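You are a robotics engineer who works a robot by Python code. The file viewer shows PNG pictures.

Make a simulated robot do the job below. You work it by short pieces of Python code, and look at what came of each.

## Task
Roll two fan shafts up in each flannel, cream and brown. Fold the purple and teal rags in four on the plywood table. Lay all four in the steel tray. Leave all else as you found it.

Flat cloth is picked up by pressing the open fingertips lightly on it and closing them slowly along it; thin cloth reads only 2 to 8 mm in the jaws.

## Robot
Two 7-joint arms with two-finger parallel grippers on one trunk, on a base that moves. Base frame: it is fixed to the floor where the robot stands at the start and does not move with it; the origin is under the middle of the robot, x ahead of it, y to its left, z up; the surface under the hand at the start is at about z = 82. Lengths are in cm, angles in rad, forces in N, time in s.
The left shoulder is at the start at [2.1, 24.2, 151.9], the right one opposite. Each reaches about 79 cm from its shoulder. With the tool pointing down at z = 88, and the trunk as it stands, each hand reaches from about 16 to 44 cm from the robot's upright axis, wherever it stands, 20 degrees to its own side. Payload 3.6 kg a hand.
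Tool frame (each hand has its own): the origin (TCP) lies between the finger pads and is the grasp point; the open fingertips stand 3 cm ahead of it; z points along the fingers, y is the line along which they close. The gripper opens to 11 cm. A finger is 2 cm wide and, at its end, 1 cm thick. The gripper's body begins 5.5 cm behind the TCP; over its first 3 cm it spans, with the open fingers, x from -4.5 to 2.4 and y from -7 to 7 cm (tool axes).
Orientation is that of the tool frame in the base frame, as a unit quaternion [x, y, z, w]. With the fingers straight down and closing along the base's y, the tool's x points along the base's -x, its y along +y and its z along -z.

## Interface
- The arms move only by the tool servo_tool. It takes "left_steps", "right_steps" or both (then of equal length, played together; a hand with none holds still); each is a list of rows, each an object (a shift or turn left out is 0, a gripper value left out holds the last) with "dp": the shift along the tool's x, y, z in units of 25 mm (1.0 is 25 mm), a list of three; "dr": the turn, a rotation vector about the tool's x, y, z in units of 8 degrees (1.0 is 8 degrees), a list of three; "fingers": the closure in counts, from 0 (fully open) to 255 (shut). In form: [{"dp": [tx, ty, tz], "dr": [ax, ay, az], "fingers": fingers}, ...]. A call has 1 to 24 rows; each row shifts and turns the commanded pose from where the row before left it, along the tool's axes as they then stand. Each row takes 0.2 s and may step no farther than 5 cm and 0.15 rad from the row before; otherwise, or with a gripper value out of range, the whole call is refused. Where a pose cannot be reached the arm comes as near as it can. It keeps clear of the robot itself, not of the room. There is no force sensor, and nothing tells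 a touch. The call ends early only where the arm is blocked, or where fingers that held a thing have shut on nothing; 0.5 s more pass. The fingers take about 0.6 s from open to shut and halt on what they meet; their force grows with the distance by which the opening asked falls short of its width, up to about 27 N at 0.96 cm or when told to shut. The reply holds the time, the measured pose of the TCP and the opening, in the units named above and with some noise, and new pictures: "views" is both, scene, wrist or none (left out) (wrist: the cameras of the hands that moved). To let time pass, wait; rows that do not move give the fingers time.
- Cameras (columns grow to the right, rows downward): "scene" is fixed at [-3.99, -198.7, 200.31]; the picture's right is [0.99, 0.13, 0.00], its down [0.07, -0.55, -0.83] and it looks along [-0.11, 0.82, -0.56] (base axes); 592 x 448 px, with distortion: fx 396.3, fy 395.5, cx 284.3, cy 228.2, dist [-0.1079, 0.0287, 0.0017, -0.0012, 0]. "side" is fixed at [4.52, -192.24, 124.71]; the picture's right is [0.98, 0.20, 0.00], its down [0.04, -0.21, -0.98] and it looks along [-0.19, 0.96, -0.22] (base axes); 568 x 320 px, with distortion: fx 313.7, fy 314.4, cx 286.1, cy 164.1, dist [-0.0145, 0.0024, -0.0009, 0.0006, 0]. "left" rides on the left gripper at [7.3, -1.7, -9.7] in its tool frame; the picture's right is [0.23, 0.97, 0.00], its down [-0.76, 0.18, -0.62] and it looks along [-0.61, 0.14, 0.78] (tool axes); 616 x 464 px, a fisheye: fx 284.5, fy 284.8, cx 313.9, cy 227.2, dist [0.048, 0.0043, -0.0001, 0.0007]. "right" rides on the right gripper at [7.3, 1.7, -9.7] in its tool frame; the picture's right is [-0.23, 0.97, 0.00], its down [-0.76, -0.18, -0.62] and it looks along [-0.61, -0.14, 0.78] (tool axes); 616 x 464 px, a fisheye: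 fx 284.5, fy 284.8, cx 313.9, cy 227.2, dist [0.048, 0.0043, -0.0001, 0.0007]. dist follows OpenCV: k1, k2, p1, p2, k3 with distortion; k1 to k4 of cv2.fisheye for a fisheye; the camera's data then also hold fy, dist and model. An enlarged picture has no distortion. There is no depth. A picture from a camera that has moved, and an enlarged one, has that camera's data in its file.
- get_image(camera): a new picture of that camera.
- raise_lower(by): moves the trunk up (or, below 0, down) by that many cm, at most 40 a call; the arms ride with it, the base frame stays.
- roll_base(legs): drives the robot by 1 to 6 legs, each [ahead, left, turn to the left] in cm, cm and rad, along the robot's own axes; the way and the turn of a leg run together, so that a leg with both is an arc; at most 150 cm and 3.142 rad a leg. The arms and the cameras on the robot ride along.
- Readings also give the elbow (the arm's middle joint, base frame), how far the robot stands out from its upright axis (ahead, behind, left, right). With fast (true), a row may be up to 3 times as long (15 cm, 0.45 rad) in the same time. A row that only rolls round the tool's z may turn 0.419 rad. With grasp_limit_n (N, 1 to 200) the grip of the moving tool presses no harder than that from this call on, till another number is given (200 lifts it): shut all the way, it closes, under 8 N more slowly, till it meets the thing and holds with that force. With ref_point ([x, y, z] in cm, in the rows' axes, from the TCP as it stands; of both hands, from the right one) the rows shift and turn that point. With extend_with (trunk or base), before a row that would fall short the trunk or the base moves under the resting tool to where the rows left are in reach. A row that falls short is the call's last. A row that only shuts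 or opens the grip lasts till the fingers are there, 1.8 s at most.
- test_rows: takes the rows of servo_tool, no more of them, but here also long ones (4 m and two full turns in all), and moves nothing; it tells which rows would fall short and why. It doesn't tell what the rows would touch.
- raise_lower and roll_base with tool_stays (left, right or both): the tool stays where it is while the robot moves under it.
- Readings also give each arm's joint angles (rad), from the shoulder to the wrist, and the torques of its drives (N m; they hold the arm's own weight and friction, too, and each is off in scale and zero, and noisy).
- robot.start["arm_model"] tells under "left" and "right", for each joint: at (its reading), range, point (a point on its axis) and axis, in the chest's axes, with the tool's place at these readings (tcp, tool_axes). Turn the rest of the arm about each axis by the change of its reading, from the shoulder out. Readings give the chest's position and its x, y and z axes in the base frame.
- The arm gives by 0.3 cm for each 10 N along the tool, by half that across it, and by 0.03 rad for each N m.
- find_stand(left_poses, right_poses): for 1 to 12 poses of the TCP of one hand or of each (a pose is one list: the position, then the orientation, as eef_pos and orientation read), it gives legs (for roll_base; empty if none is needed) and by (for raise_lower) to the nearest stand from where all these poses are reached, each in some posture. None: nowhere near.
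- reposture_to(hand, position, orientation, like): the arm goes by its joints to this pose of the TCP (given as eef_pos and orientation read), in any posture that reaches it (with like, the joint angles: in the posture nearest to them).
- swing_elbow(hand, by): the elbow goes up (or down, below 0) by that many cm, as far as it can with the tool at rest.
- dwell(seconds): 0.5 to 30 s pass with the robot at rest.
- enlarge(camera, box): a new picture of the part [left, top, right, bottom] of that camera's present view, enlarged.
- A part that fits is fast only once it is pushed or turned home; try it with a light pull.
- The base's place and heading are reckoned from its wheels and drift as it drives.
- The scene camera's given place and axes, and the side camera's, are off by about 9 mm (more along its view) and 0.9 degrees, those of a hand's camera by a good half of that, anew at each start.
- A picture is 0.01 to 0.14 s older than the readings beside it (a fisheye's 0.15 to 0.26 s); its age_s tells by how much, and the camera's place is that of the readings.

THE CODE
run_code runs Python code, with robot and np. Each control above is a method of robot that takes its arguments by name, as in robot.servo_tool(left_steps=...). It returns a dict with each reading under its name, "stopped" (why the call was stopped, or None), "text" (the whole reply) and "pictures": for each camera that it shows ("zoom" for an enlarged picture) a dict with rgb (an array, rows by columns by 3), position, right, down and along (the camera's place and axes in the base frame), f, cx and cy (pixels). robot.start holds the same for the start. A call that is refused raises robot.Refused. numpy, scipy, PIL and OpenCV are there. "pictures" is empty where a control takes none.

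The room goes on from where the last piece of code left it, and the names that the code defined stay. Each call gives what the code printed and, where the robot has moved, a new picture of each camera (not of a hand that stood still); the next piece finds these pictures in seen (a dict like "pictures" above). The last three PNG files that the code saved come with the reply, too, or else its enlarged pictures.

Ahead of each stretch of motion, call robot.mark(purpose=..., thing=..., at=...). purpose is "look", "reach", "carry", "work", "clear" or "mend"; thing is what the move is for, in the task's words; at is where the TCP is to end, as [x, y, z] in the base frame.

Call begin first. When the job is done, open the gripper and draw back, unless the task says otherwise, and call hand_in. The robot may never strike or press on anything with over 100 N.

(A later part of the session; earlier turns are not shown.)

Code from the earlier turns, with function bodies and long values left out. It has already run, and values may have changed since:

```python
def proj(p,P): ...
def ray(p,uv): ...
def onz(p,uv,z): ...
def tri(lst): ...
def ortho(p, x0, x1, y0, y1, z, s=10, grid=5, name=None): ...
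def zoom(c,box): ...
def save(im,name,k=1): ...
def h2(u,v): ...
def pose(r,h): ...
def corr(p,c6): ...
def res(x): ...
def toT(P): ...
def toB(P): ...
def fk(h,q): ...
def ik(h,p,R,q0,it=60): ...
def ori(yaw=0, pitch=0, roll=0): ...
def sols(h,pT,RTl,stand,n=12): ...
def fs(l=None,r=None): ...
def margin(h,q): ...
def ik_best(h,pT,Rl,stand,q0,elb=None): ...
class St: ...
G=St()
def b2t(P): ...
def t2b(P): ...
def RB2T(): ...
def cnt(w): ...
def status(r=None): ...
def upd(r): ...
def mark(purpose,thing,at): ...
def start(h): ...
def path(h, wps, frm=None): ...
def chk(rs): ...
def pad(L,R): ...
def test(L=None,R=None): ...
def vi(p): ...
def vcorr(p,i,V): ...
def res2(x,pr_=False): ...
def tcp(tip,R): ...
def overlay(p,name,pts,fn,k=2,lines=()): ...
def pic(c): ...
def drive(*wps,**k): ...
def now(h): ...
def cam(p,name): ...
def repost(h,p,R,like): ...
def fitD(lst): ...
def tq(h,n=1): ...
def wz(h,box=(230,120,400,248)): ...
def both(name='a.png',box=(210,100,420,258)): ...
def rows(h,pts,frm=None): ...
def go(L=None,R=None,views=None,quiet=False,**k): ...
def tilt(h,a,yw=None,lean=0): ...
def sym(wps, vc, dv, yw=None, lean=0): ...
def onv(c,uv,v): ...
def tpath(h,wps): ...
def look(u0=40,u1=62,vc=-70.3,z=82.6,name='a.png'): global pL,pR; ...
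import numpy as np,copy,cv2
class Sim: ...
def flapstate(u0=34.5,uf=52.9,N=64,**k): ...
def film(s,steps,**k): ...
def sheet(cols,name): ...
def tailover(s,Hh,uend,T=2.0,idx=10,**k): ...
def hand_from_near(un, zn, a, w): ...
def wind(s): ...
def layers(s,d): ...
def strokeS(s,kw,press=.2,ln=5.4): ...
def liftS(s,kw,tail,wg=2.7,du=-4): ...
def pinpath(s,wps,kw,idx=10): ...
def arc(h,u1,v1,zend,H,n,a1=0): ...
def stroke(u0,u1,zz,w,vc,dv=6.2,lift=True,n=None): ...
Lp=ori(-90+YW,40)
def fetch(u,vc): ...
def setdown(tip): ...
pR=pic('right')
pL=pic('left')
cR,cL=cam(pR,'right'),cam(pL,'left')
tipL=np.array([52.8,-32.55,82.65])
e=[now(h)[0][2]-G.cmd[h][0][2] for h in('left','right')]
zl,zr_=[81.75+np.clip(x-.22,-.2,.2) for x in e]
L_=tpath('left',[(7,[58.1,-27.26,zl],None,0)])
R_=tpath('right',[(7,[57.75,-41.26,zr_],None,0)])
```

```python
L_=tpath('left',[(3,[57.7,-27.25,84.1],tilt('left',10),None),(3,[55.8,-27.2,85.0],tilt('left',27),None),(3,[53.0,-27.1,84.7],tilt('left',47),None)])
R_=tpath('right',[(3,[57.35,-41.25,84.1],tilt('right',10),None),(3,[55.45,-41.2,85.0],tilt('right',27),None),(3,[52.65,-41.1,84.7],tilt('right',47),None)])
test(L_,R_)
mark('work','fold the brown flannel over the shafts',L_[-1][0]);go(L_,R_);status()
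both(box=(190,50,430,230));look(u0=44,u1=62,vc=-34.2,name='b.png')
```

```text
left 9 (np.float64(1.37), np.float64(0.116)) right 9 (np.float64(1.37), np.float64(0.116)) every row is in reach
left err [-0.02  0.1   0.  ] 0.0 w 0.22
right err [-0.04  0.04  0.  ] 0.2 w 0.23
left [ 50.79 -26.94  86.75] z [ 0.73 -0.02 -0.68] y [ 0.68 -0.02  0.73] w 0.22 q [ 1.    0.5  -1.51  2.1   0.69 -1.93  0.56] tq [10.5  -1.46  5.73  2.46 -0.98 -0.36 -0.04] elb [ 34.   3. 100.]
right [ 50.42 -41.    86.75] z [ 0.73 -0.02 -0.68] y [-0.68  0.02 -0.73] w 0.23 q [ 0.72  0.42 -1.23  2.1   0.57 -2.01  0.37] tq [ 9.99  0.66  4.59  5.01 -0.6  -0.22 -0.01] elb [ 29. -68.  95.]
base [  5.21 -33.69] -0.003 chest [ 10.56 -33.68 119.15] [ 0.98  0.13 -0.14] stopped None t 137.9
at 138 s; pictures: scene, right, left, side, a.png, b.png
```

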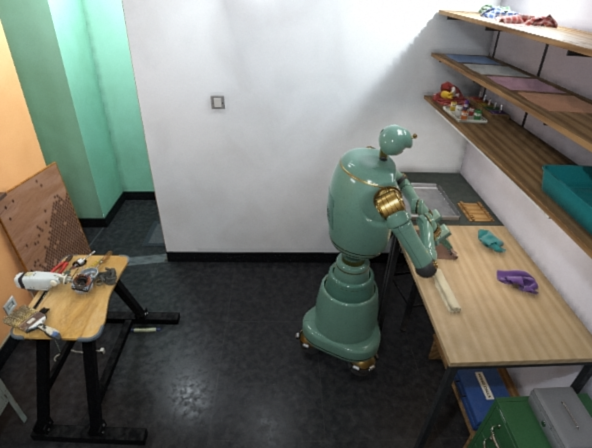

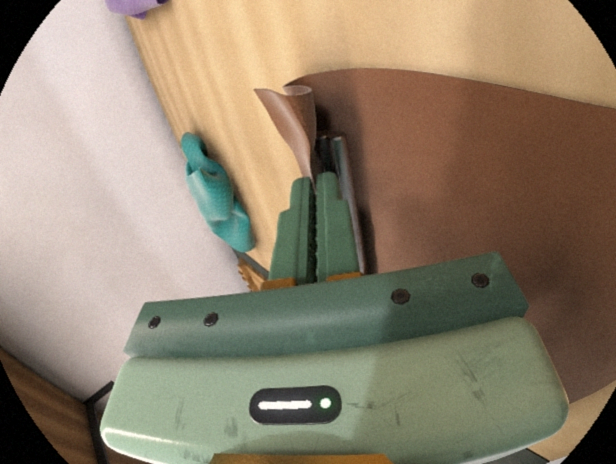

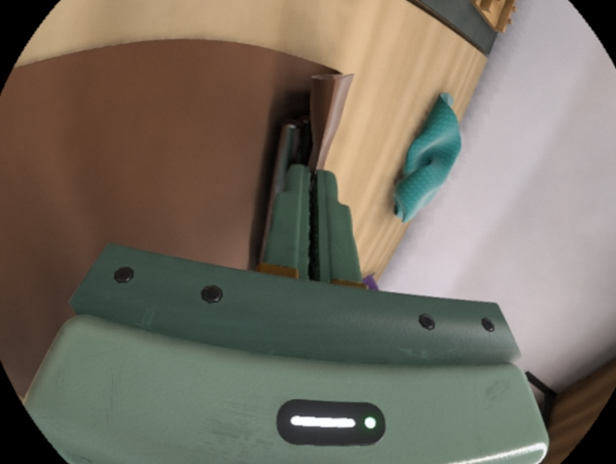

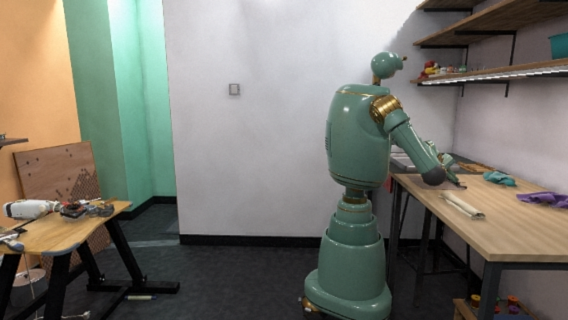

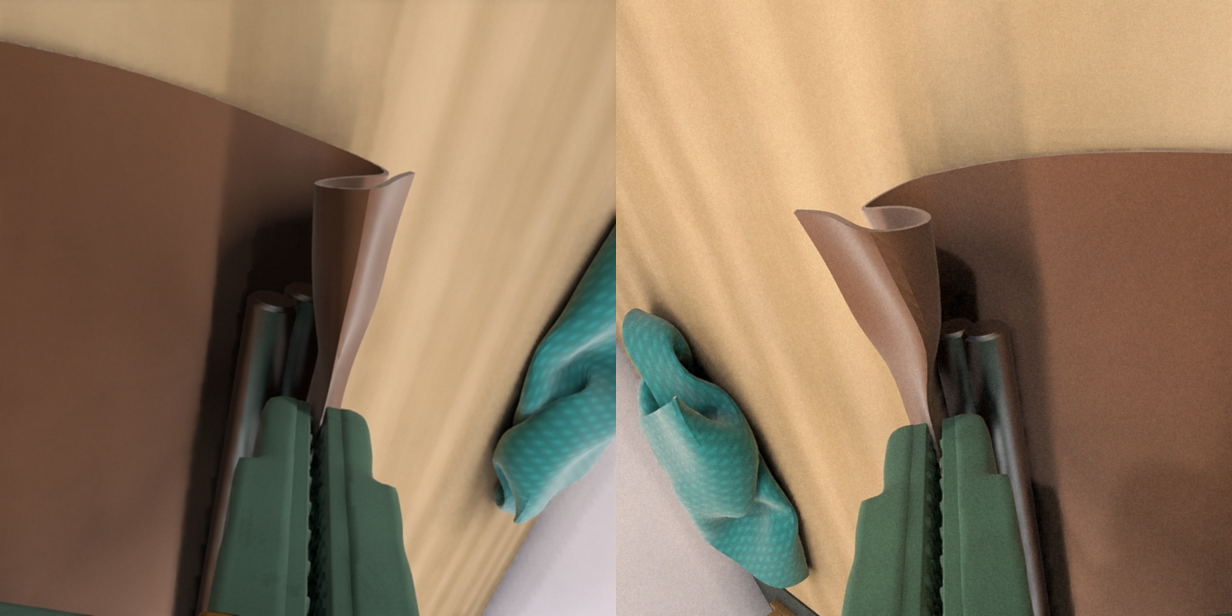

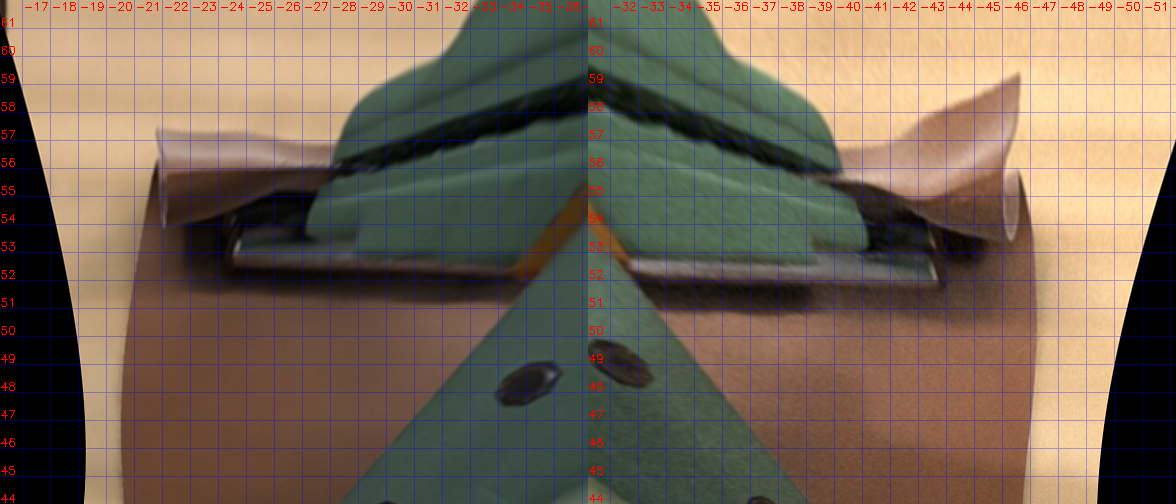

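```python
W=[(1,52.2,84.7,47,None),(2,51.2,84.9,47,2.2),(2,49.3,84.5,45,2.4),(2,46.5,84.8,32,3.0),(5,38.0,85.5,0,4.0)]
L_,R_=sym(W,-34.0,7)
test(L_,R_)
mark('reach','near edge of the brown flannel',L_[-1][0]);go(L_,R_);status()
look(u0=30,u1=60,vc=-34,z=82.0)
z=zoom('side',[425,160,495,200]);save(z,'b.png',2)
```

```text
left 12 (np.float64(1.54), np.float64(0.113)) right 12 (np.float64(1.54), np.float64(0.113)) every row is in reach
left err [-0.06  0.12 -0.04] 0.2 w 4.08
right err [0.01 0.01 0.  ] 0.2 w 4.06
left [ 38.12 -26.88  88.46] z [-0. -0. -1.] y [ 1.   -0.03 -0.  ] w 4.08 q [ 1.06  0.46 -1.33  2.19  1.89 -2.31  0.84] tq [ 9.45 -1.11  5.9   1.81 -0.15  0.04 -0.01] elb [ 36.   2. 102.]
right [ 37.83 -40.98  88.5 ] z [ 0.  0. -1.] y [-1.    0.03  0.  ] w 4.06 q [ 0.91  0.41 -1.18  2.21  2.01 -2.59  1.03] tq [10.18  0.24  4.47  4.05 -0.02  0.1   0.02] elb [ 34. -68.  98.]
base [  5.21 -33.7 ] -0.003 chest [ 10.55 -33.67 119.13] [ 0.98  0.13 -0.14] stopped None t 141.7
at 142 s; pictures: scene, right, left, side, a.png, b.png
```

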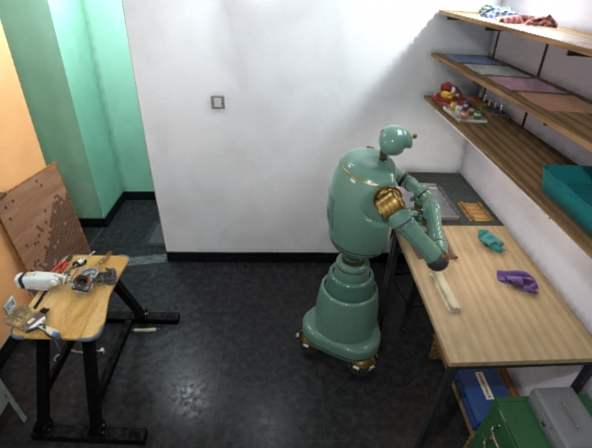

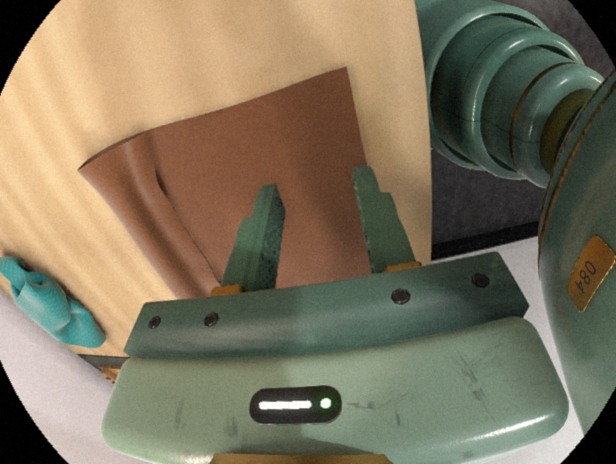

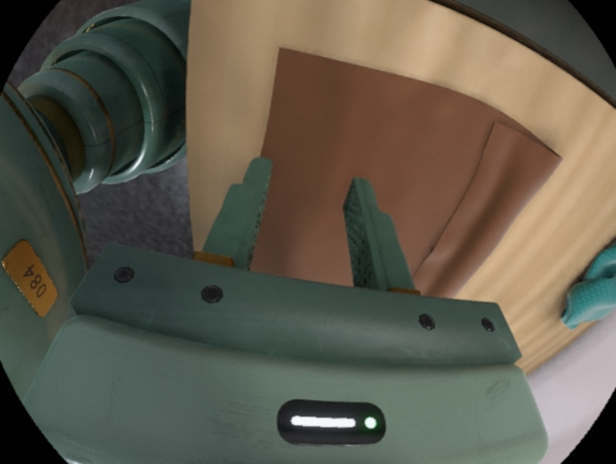

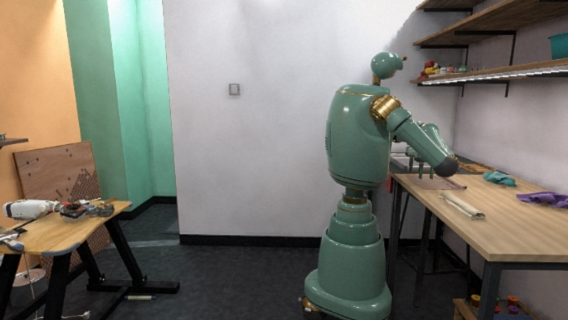

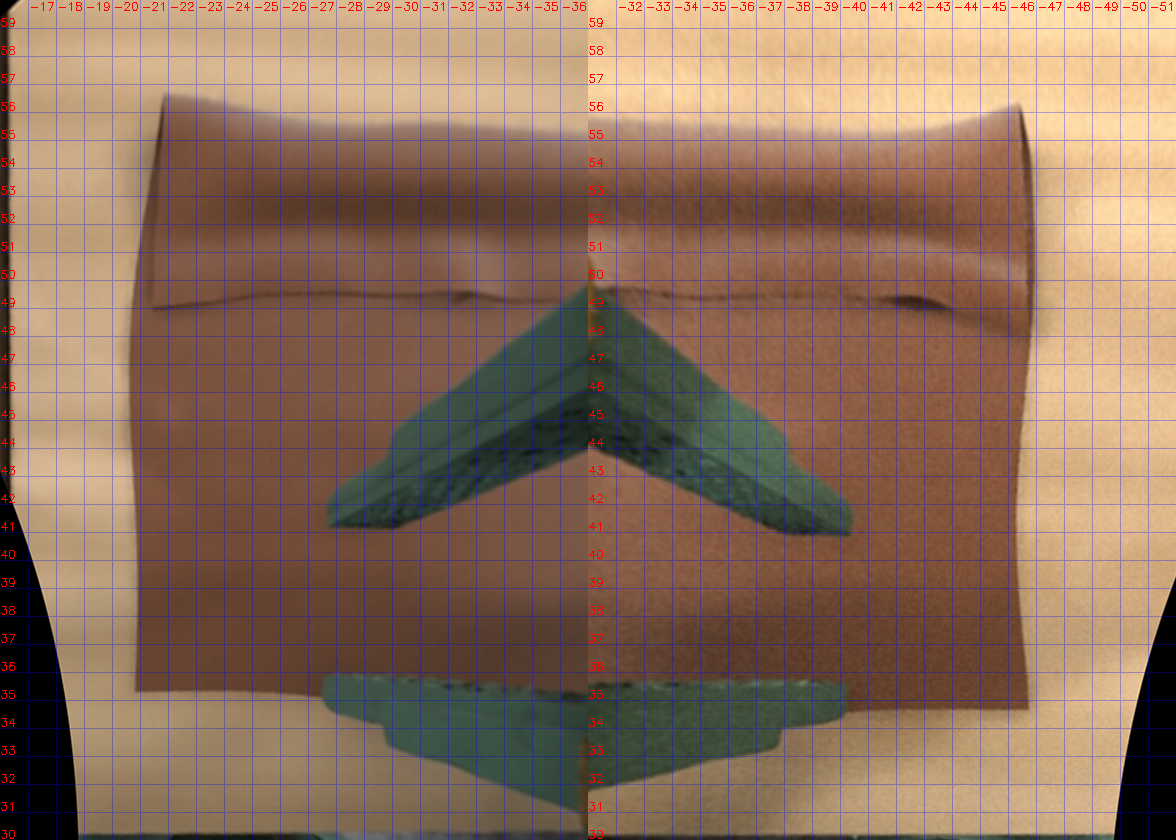

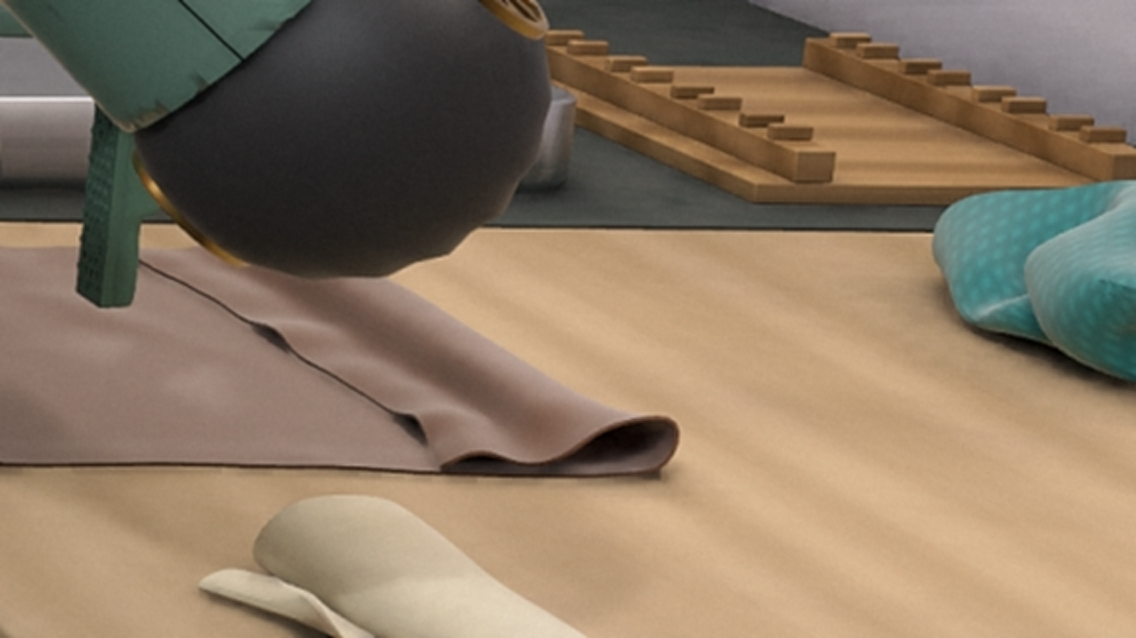

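```python
L_=tpath('left',[(2,[37.8,-27.0,82.6],None,3.8),(2,[37.8,-27.0,81.72],None,None)])
R_=tpath('right',[(2,[37.4,-40.5,82.6],None,3.8),(2,[37.4,-40.5,81.68],None,None)])
mark('reach','near edge of the brown flannel',L_[-1][0]);go(L_,R_)
both('b.png')
e=[now(h)[0][2]-G.cmd[h][0][2] for h in('left','right')];print(e)
zl,zr_=[G.cmd[h][0][2]-3+np.clip(x-.24,-.2,.2) for h,x in zip(('left','right'),e)]
L_=tpath('left',[(7,[39.45,-27.04,zl],None,0)]);R_=tpath('right',[(7,[39.05,-40.54,zr_],None,0)])
mark('work','pinch the near edge of the brown flannel',L_[-1][0]);go(L_,R_);status()
both();
```

```text
left err [-0.02  0.14  0.25] 0.2 w 3.78
right err [0.02 0.03 0.24] 0.3 w 3.77
[np.float64(0.25), np.float64(0.23999999999999488)]
left err [-0.12  0.09  0.25] 0.3 w 0.66
right err [-0.08  0.06  0.25] 0.4 w 0.78
left [ 39.33 -26.95  84.98] z [ 0. -0. -1.] y [ 1.   -0.03  0.  ] w 0.66 q [ 0.95  0.45 -1.29  2.1   1.74 -2.26  0.68] tq [ 8.32  0.37  3.95  0.85 -1.03 -0.32 -0.02] elb [34.  2. 99.]
right [ 38.97 -40.48  84.93] z [-0.  0. -1.] y [-1.    0.03  0.  ] w 0.78 q [ 0.84  0.41 -1.18  2.1   1.79 -2.44  0.8 ] tq [ 9.09  1.53  3.66  2.72 -0.52 -0.19 -0.04] elb [ 32. -68.  97.]
base [  5.21 -33.7 ] -0.003 chest [ 10.42 -33.69 119.12] [ 0.98  0.13 -0.14] stopped None t 144.5
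at 145 s; pictures: scene, right, left, side, b.png, a.png
```

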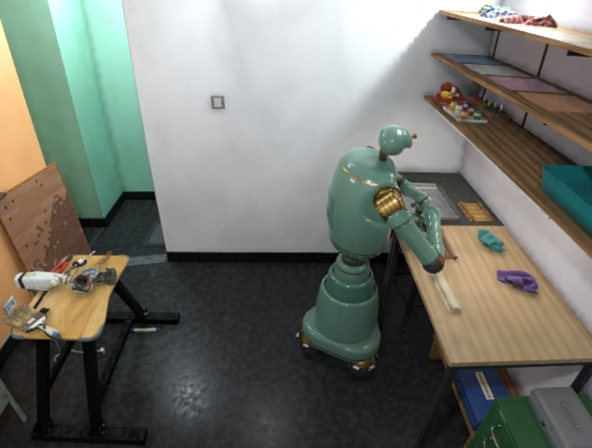

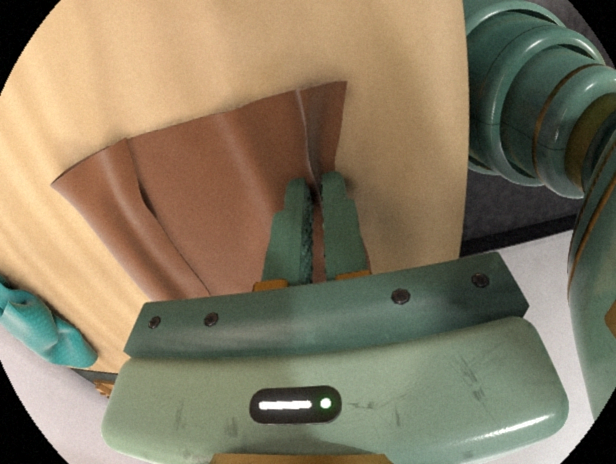

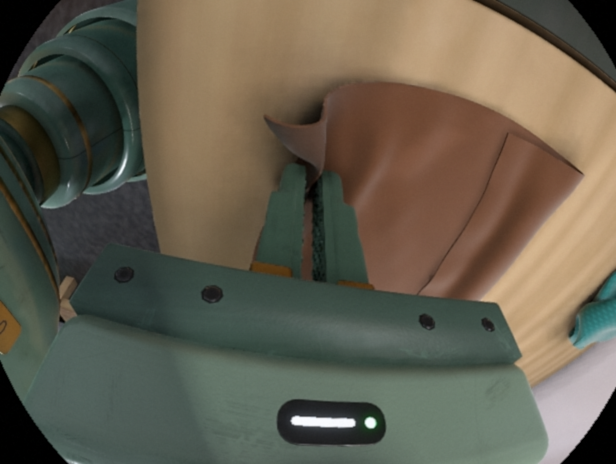

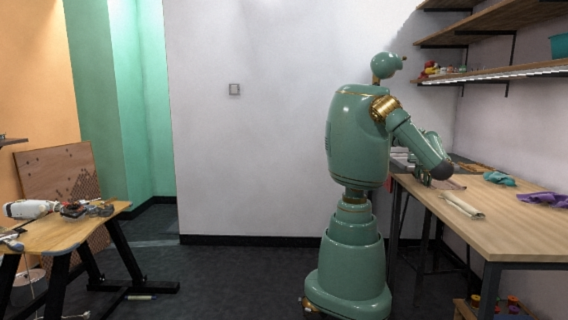

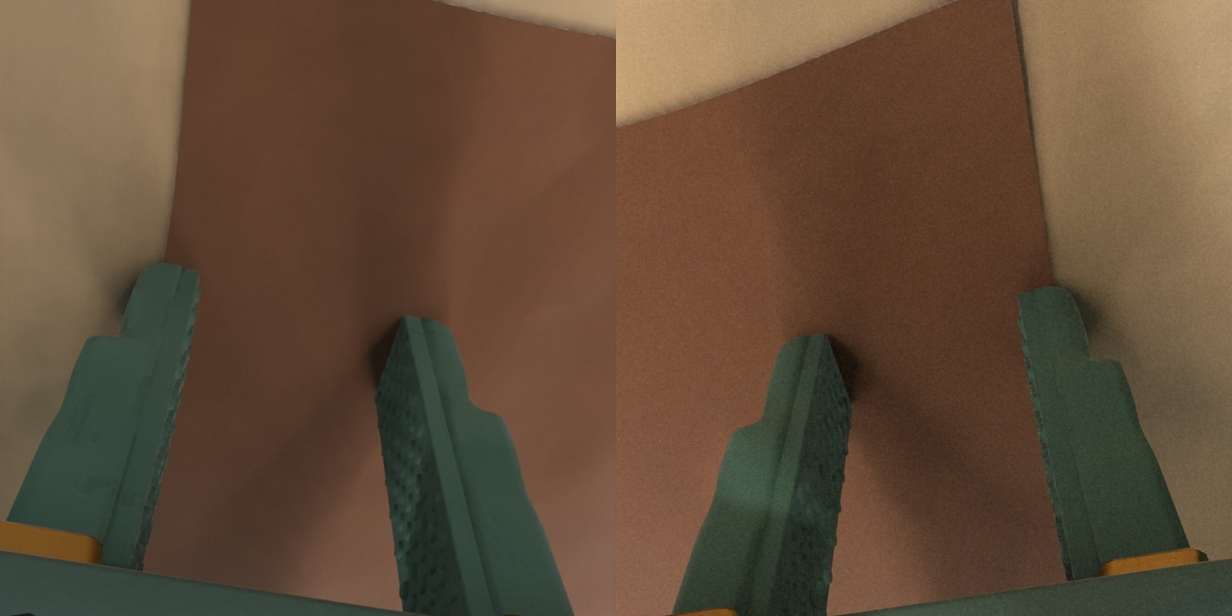

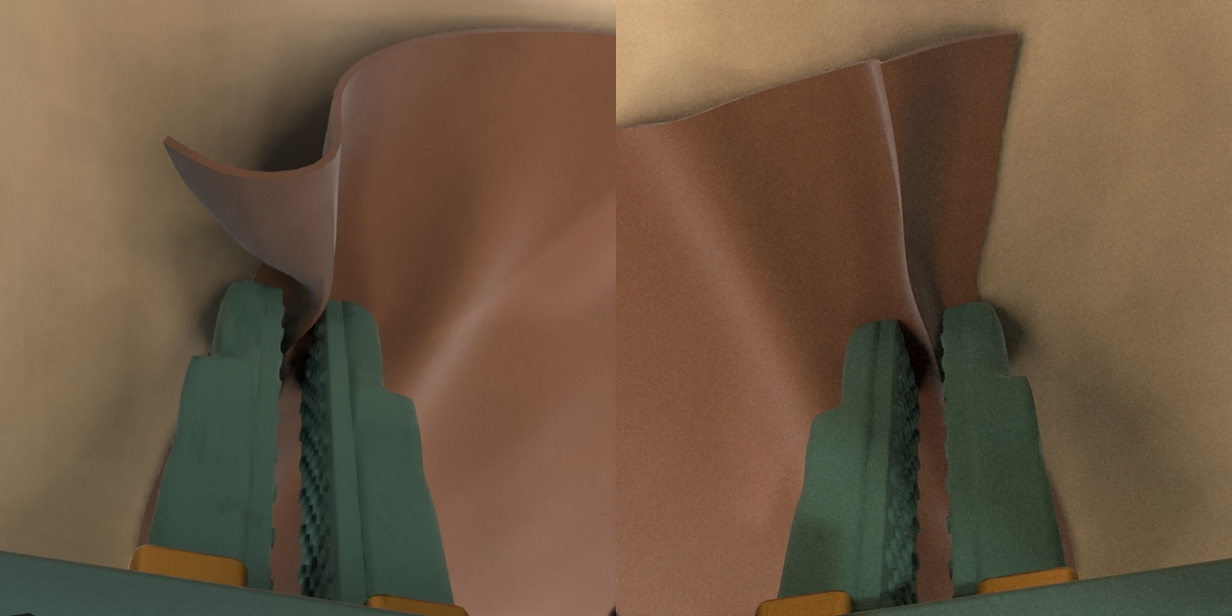

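```python
L_=arc('left',62.6,-27.65,84.4,7,14);R_=arc('right',62.2,-41.15,84.4,7,14)
test(L_,R_)
mark('work','wrap the brown flannel over the shafts',L_[-1][0]);go(L_,R_);status()
look(u0=46,u1=70,vc=-34.2,z=82.8)
z=zoom('side',[440,160,510,200]);save(z,'b.png',2)
```

```text
left 14 (np.float64(2.6), np.float64(0.0)) right 14 (np.float64(2.6), np.float64(0.0)) every row is in reach
left err [ 0.03  0.1  -0.06] 0.2 w 0.23
right err [ 0.12  0.03 -0.02] 0.3 w 0.21
left [ 62.63 -27.55  87.34] z [ 0. -0. -1.] y [ 1.   -0.03  0.  ] w 0.23 q [ 1.18  0.1  -0.98  1.08  1.57 -2.12 -0.11] tq [15.77 -2.25  4.62  2.67 -0.2   0.03  0.04] elb [ 40.  -9. 104.]
right [ 62.32 -41.12  87.38] z [ 0. -0. -1.] y [-1.    0.03 -0.  ] w 0.21 q [ 1.12  0.09 -0.88  1.12  1.54 -2.22 -0.03] tq [16.47  0.26  3.84  5.03 -0.1   0.13  0.05] elb [ 39. -59. 103.]
base [  5.21 -33.7 ] -0.003 chest [ 10.58 -33.67 119.13] [ 0.98  0.13 -0.14] stopped None t 147.9
at 149 s; pictures: scene, right, left, side, a.png, b.png
```

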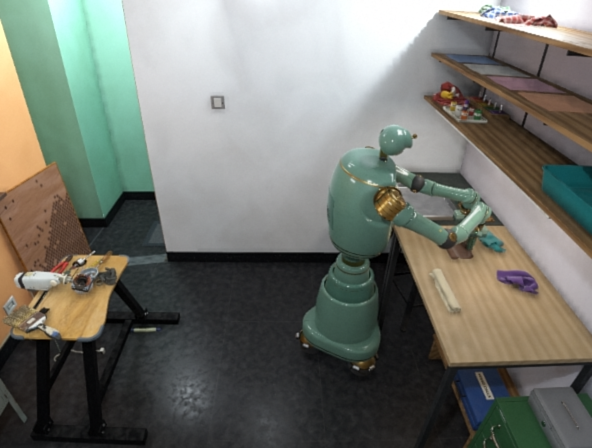

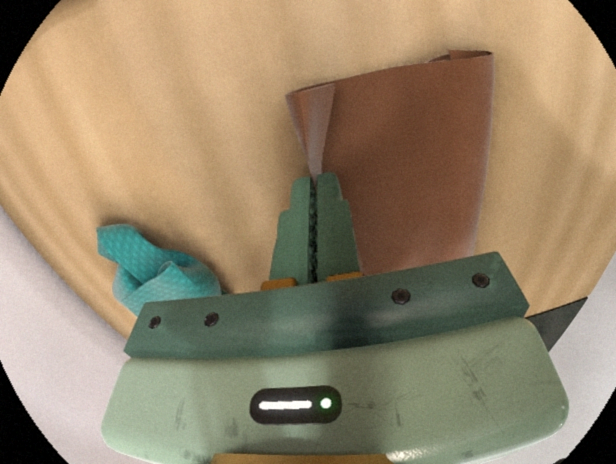

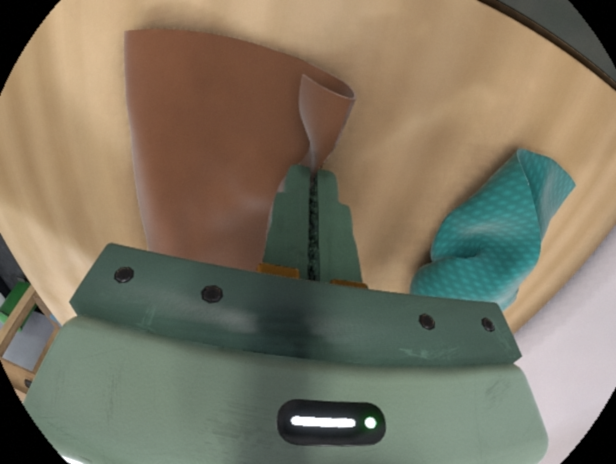

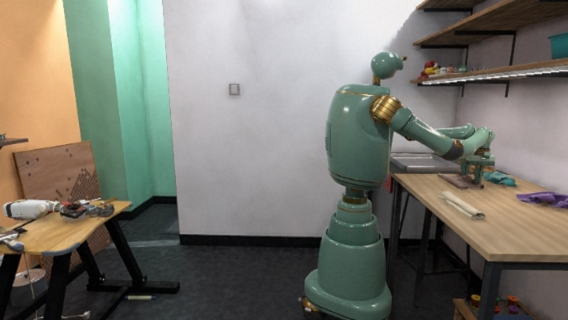

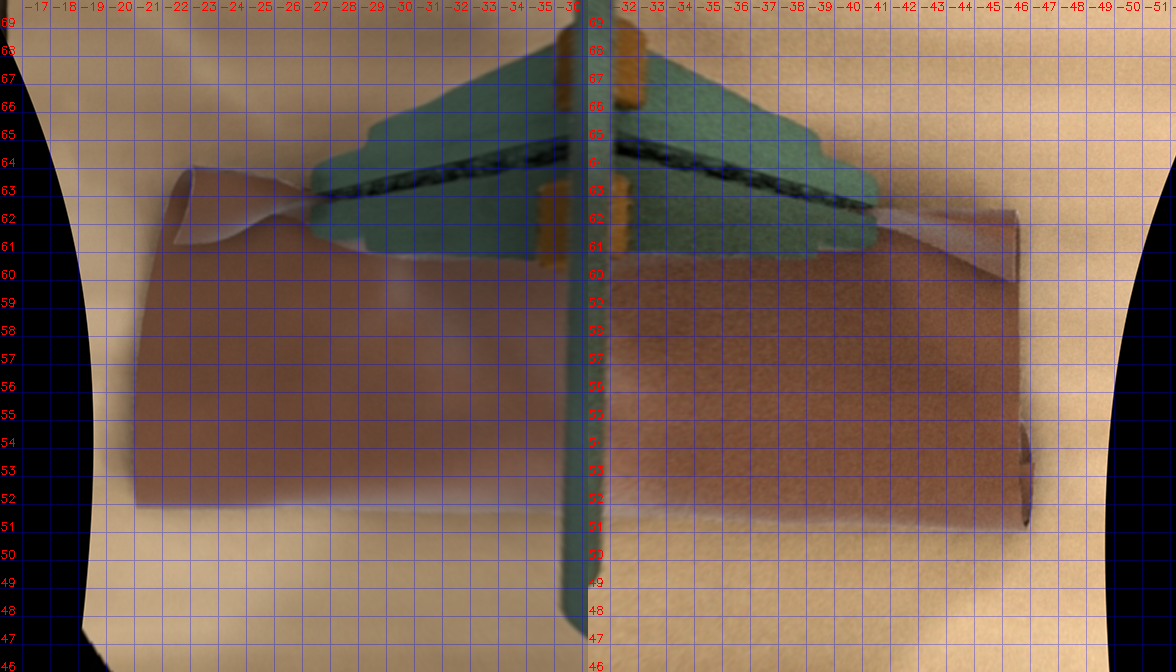

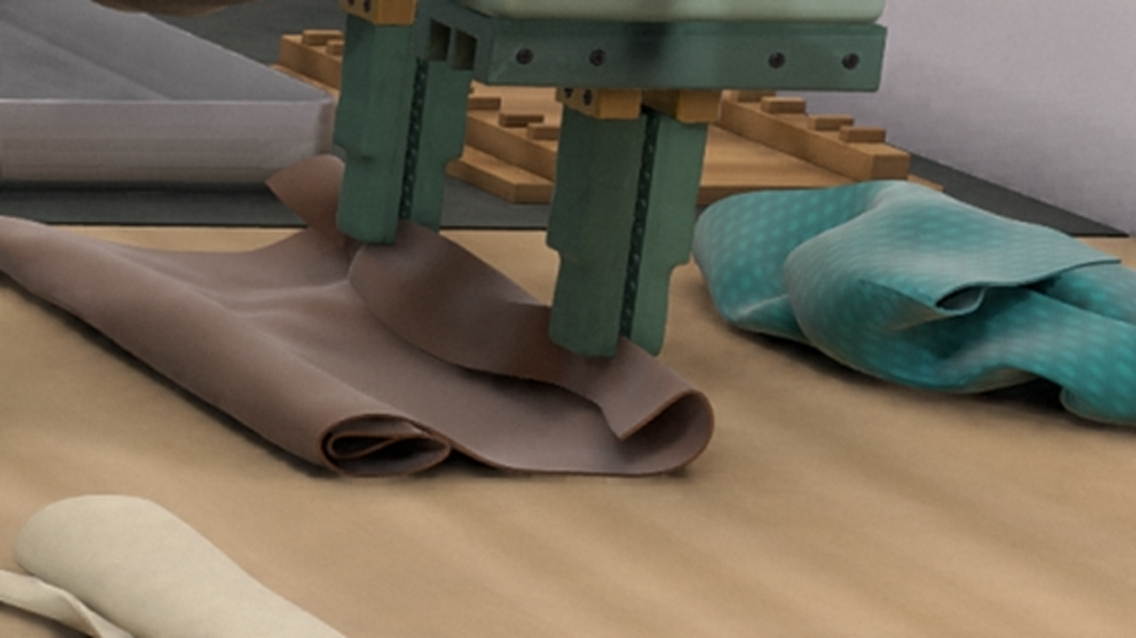

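```python
W=[(3,64.5,84.0,-4,None),(2,65.9,84.0,0,2.2),(3,68.3,83.6,12,None),(2,67.5,87.5,8,None),(5,56.0,87,0,1.5)]
L_,R_=sym(W,-34.45,6.7)
test(L_,R_)
mark('work','roll the brown flannel',L_[-1][0]);go(L_,R_);status()
look(u0=46,u1=72,vc=-34.2,z=82.6)
z=zoom('side',[440,160,510,200]);save(z,'b.png',2)
```

```text
left 15 (np.float64(3.36), np.float64(0.07)) right 15 (np.float64(3.36), np.float64(0.07)) every row is in reach
left err [-0.05  0.11 -0.06] 0.3 w 1.62
right err [ 0.02 -0.02 -0.05] 0.2 w 1.55
left [ 56.12 -27.64  89.94] z [ 0. -0. -1.] y [ 1.   -0.03  0.  ] w 1.62 q [ 1.14  0.25 -1.06  1.49  1.81 -2.3   0.26] tq [14.68 -2.72  5.5   2.04  0.05 -0.03  0.02] elb [ 39.  -4. 103.]
right [ 55.85 -41.16  89.95] z [ 0.  0. -1.] y [-1.    0.03 -0.  ] w 1.55 q [ 1.08  0.24 -0.97  1.53  1.83 -2.42  0.36] tq [15.91 -0.33  5.04  4.03  0.06  0.1  -0.01] elb [ 38. -63. 102.]
base [  5.21 -33.7 ] -0.003 chest [ 10.56 -33.68 119.13] [ 0.98  0.13 -0.14] stopped None t 152.4
at 152 s; pictures: scene, right, left, side, a.png, b.png
```

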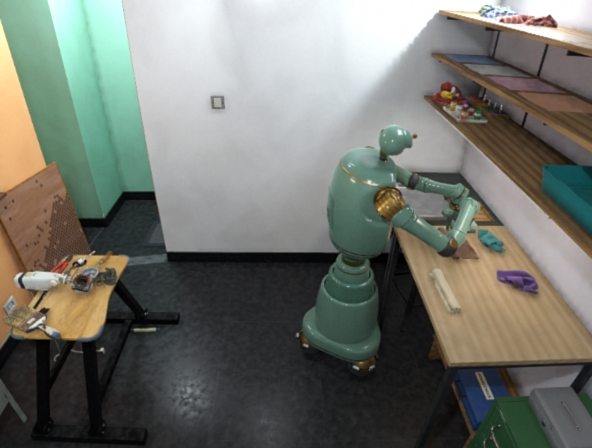

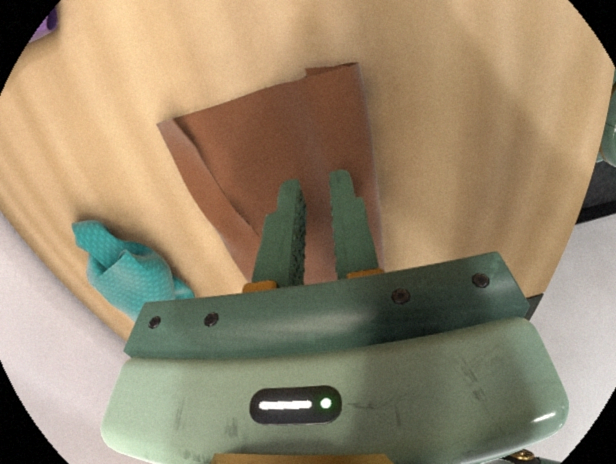

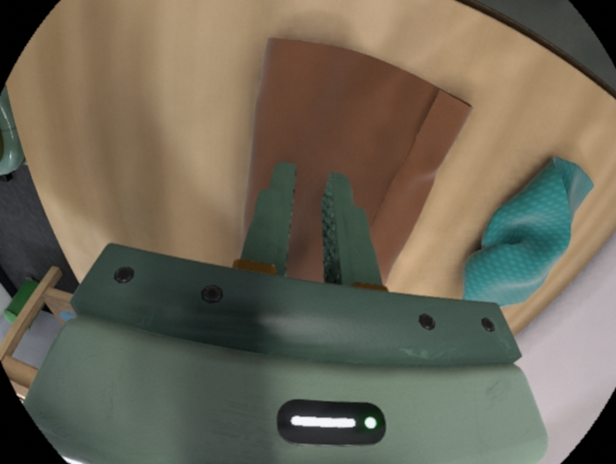

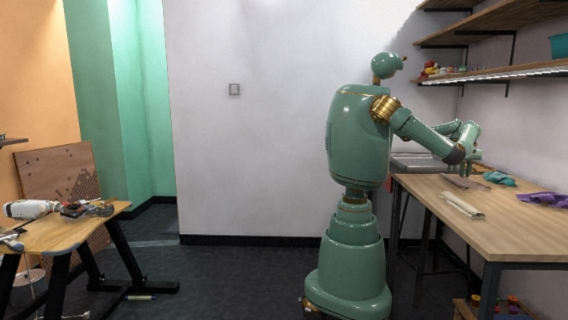

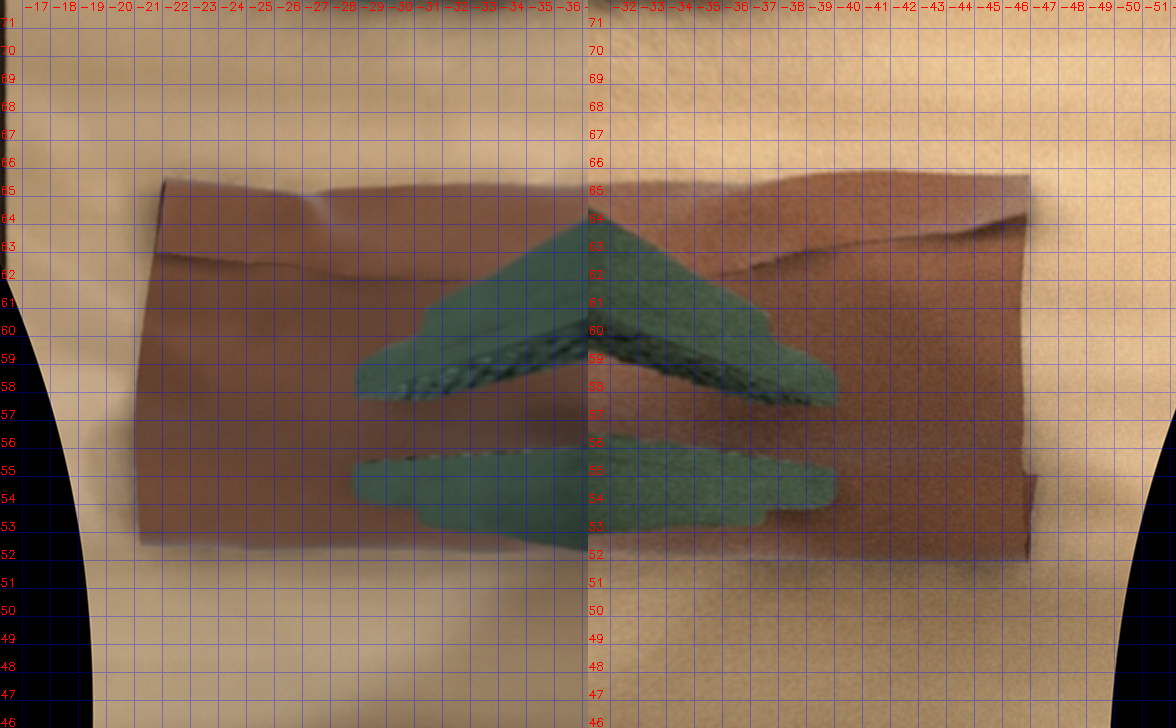

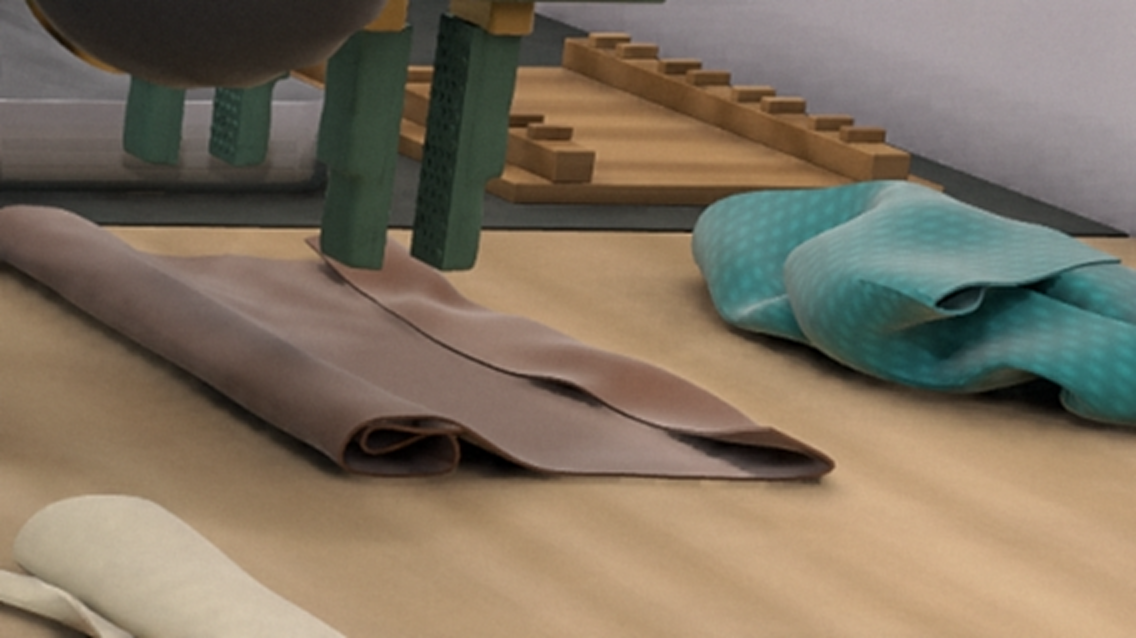

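```python
L_,R_=sym([(2,55.9,84.2,0,None),(1,55.8,83.25,0,None),(7,48.1,83.25,0,None)],-33.8,6.2)
test(L_,R_)
mark('work','roll the brown flannel',L_[-1][0]);go(L_,R_);status()
look(u0=42,u1=64,vc=-34.2,z=82.6)
z=zoom('side',[425,160,495,200]);save(z,'b.png',2)
```

```text
left 10 (np.float64(1.86), np.float64(0.0)) right 10 (np.float64(1.86), np.float64(0.0)) every row is in reach
left err [-0.02  0.04  0.19] 0.5 w 1.61
right err [-0.03 -0.    0.16] 0.3 w 1.47
left [ 48.24 -27.57  86.44] z [ 0.01  0.   -1.  ] y [ 1.   -0.03  0.01] w 1.61 q [ 1.    0.35 -1.15  1.8   1.77 -2.29  0.46] tq [10.11 -0.88  3.76  1.26  0.03 -0.05  0.05] elb [ 36.  -1. 100.]
right [ 47.9  -40.    86.41] z [ 0.  0. -1.] y [-1.    0.03 -0.  ] w 1.47 q [ 0.93  0.31 -1.05  1.81  1.79 -2.42  0.55] tq [11.06  1.14  3.56  2.82  0.08 -0.04  0.05] elb [ 35. -65.  98.]
base [  5.21 -33.69] -0.003 chest [ 10.45 -33.66 119.17] [ 0.98  0.13 -0.14] stopped None t 154.9
at 155 s; pictures: scene, right, left, side, a.png, b.png
```

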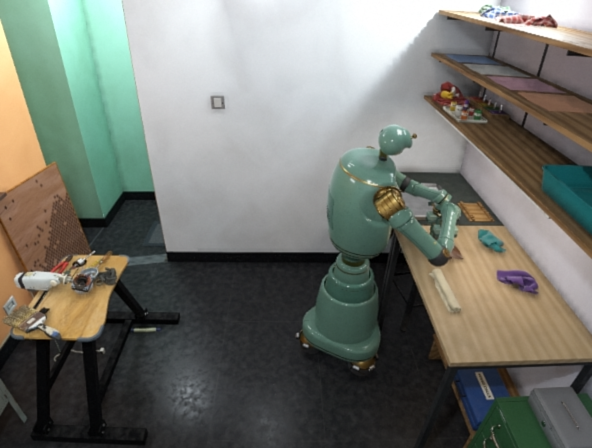

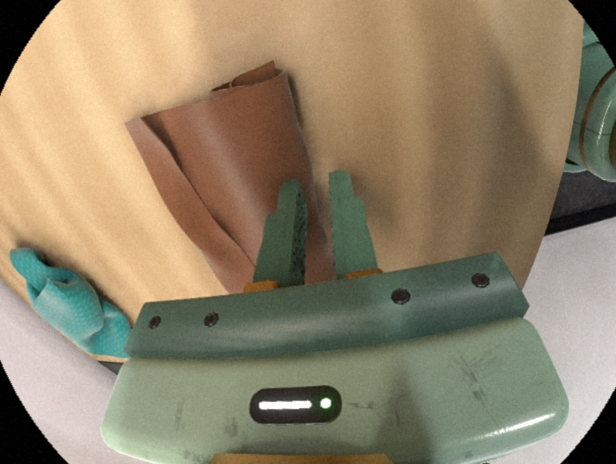

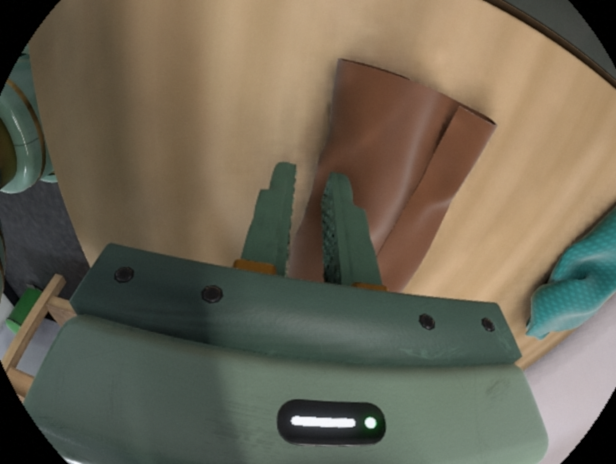

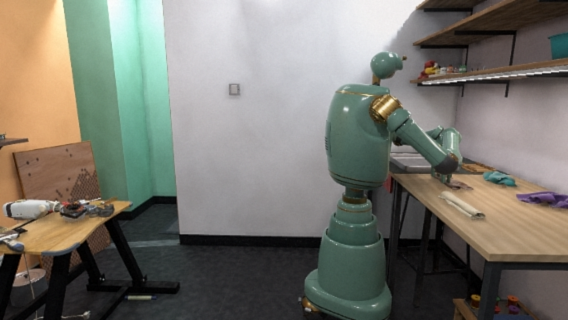

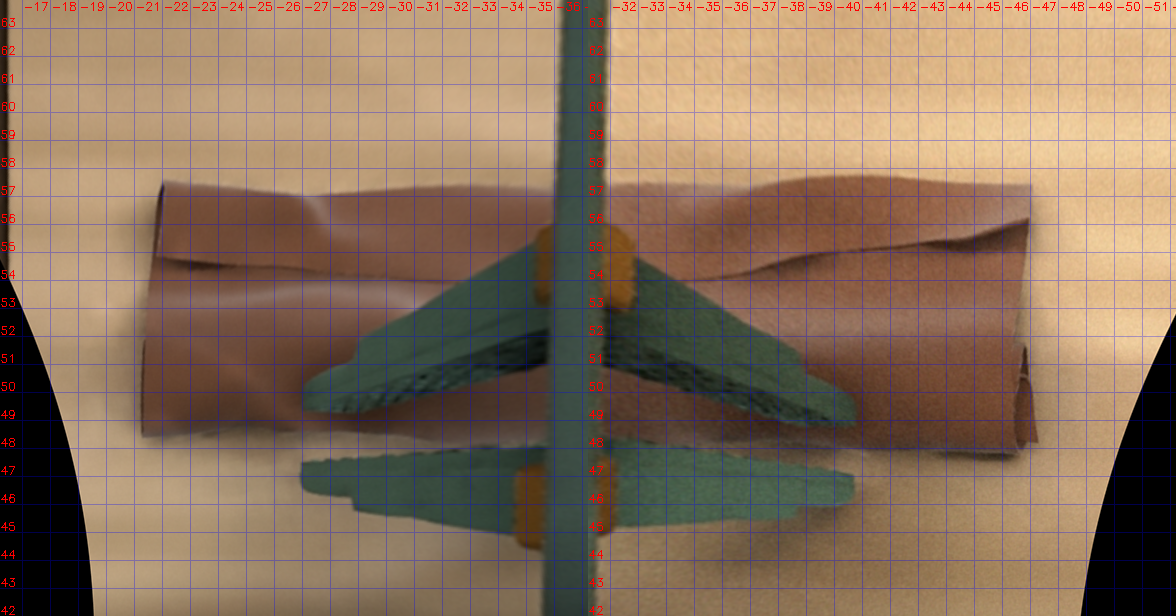

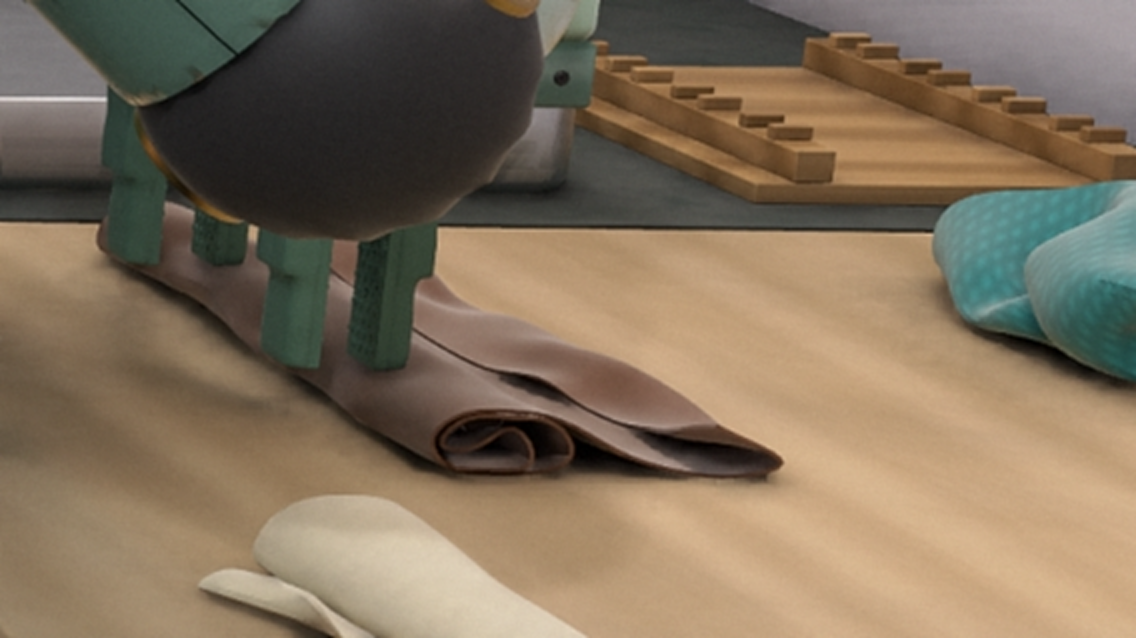

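```python
W=[(2,49,85.2,0,None),(2,52.9,84.4,0,0),(2,53.0,82.3,0,None),(2,54.5,82.12,0,None),(5,60.5,82.15,0,None),(2,60.5,85,0,None),(4,53.5,85.5,0,1.5)]
L_,R_=sym(W,-34.2,6.6)
test(L_,R_)
mark('work','smooth the tail of the brown flannel',L_[-1][0]);go(L_,R_);status()
look(u0=44,u1=66,vc=-34.2,z=82.4)
z=zoom('side',[425,160,495,200]);save(z,'b.png',2)
```

```text
left 19 (np.float64(2.73), np.float64(0.0)) right 19 (np.float64(2.73), np.float64(0.0)) every row is in reach
left err [-0.01  0.08 -0.09] 0.2 w 1.5
right err [ 0.07 -0.02 -0.05] 0.2 w 1.5
left [ 53.67 -27.52  88.41] z [ 0. -0. -1.] y [ 1.   -0.03  0.  ] w 1.5 q [ 1.06  0.27 -1.05  1.59  1.79 -2.33  0.33] tq [13.95 -2.71  5.33  2.35  0.02 -0.08  0.05] elb [ 38.  -4. 101.]
right [ 53.39 -40.82  88.45] z [ 0.  0. -1.] y [-1.    0.03 -0.  ] w 1.5 q [ 1.01  0.26 -0.97  1.62  1.81 -2.44  0.41] tq [14.9  -0.24  4.82  4.35  0.03  0.    0.03] elb [ 37. -63. 100.]
base [  5.21 -33.7 ] -0.003 chest [ 10.51 -33.7  119.22] [ 0.98  0.13 -0.14] stopped None t 159.2
at 159 s; pictures: scene, right, left, side, a.png, b.png
```

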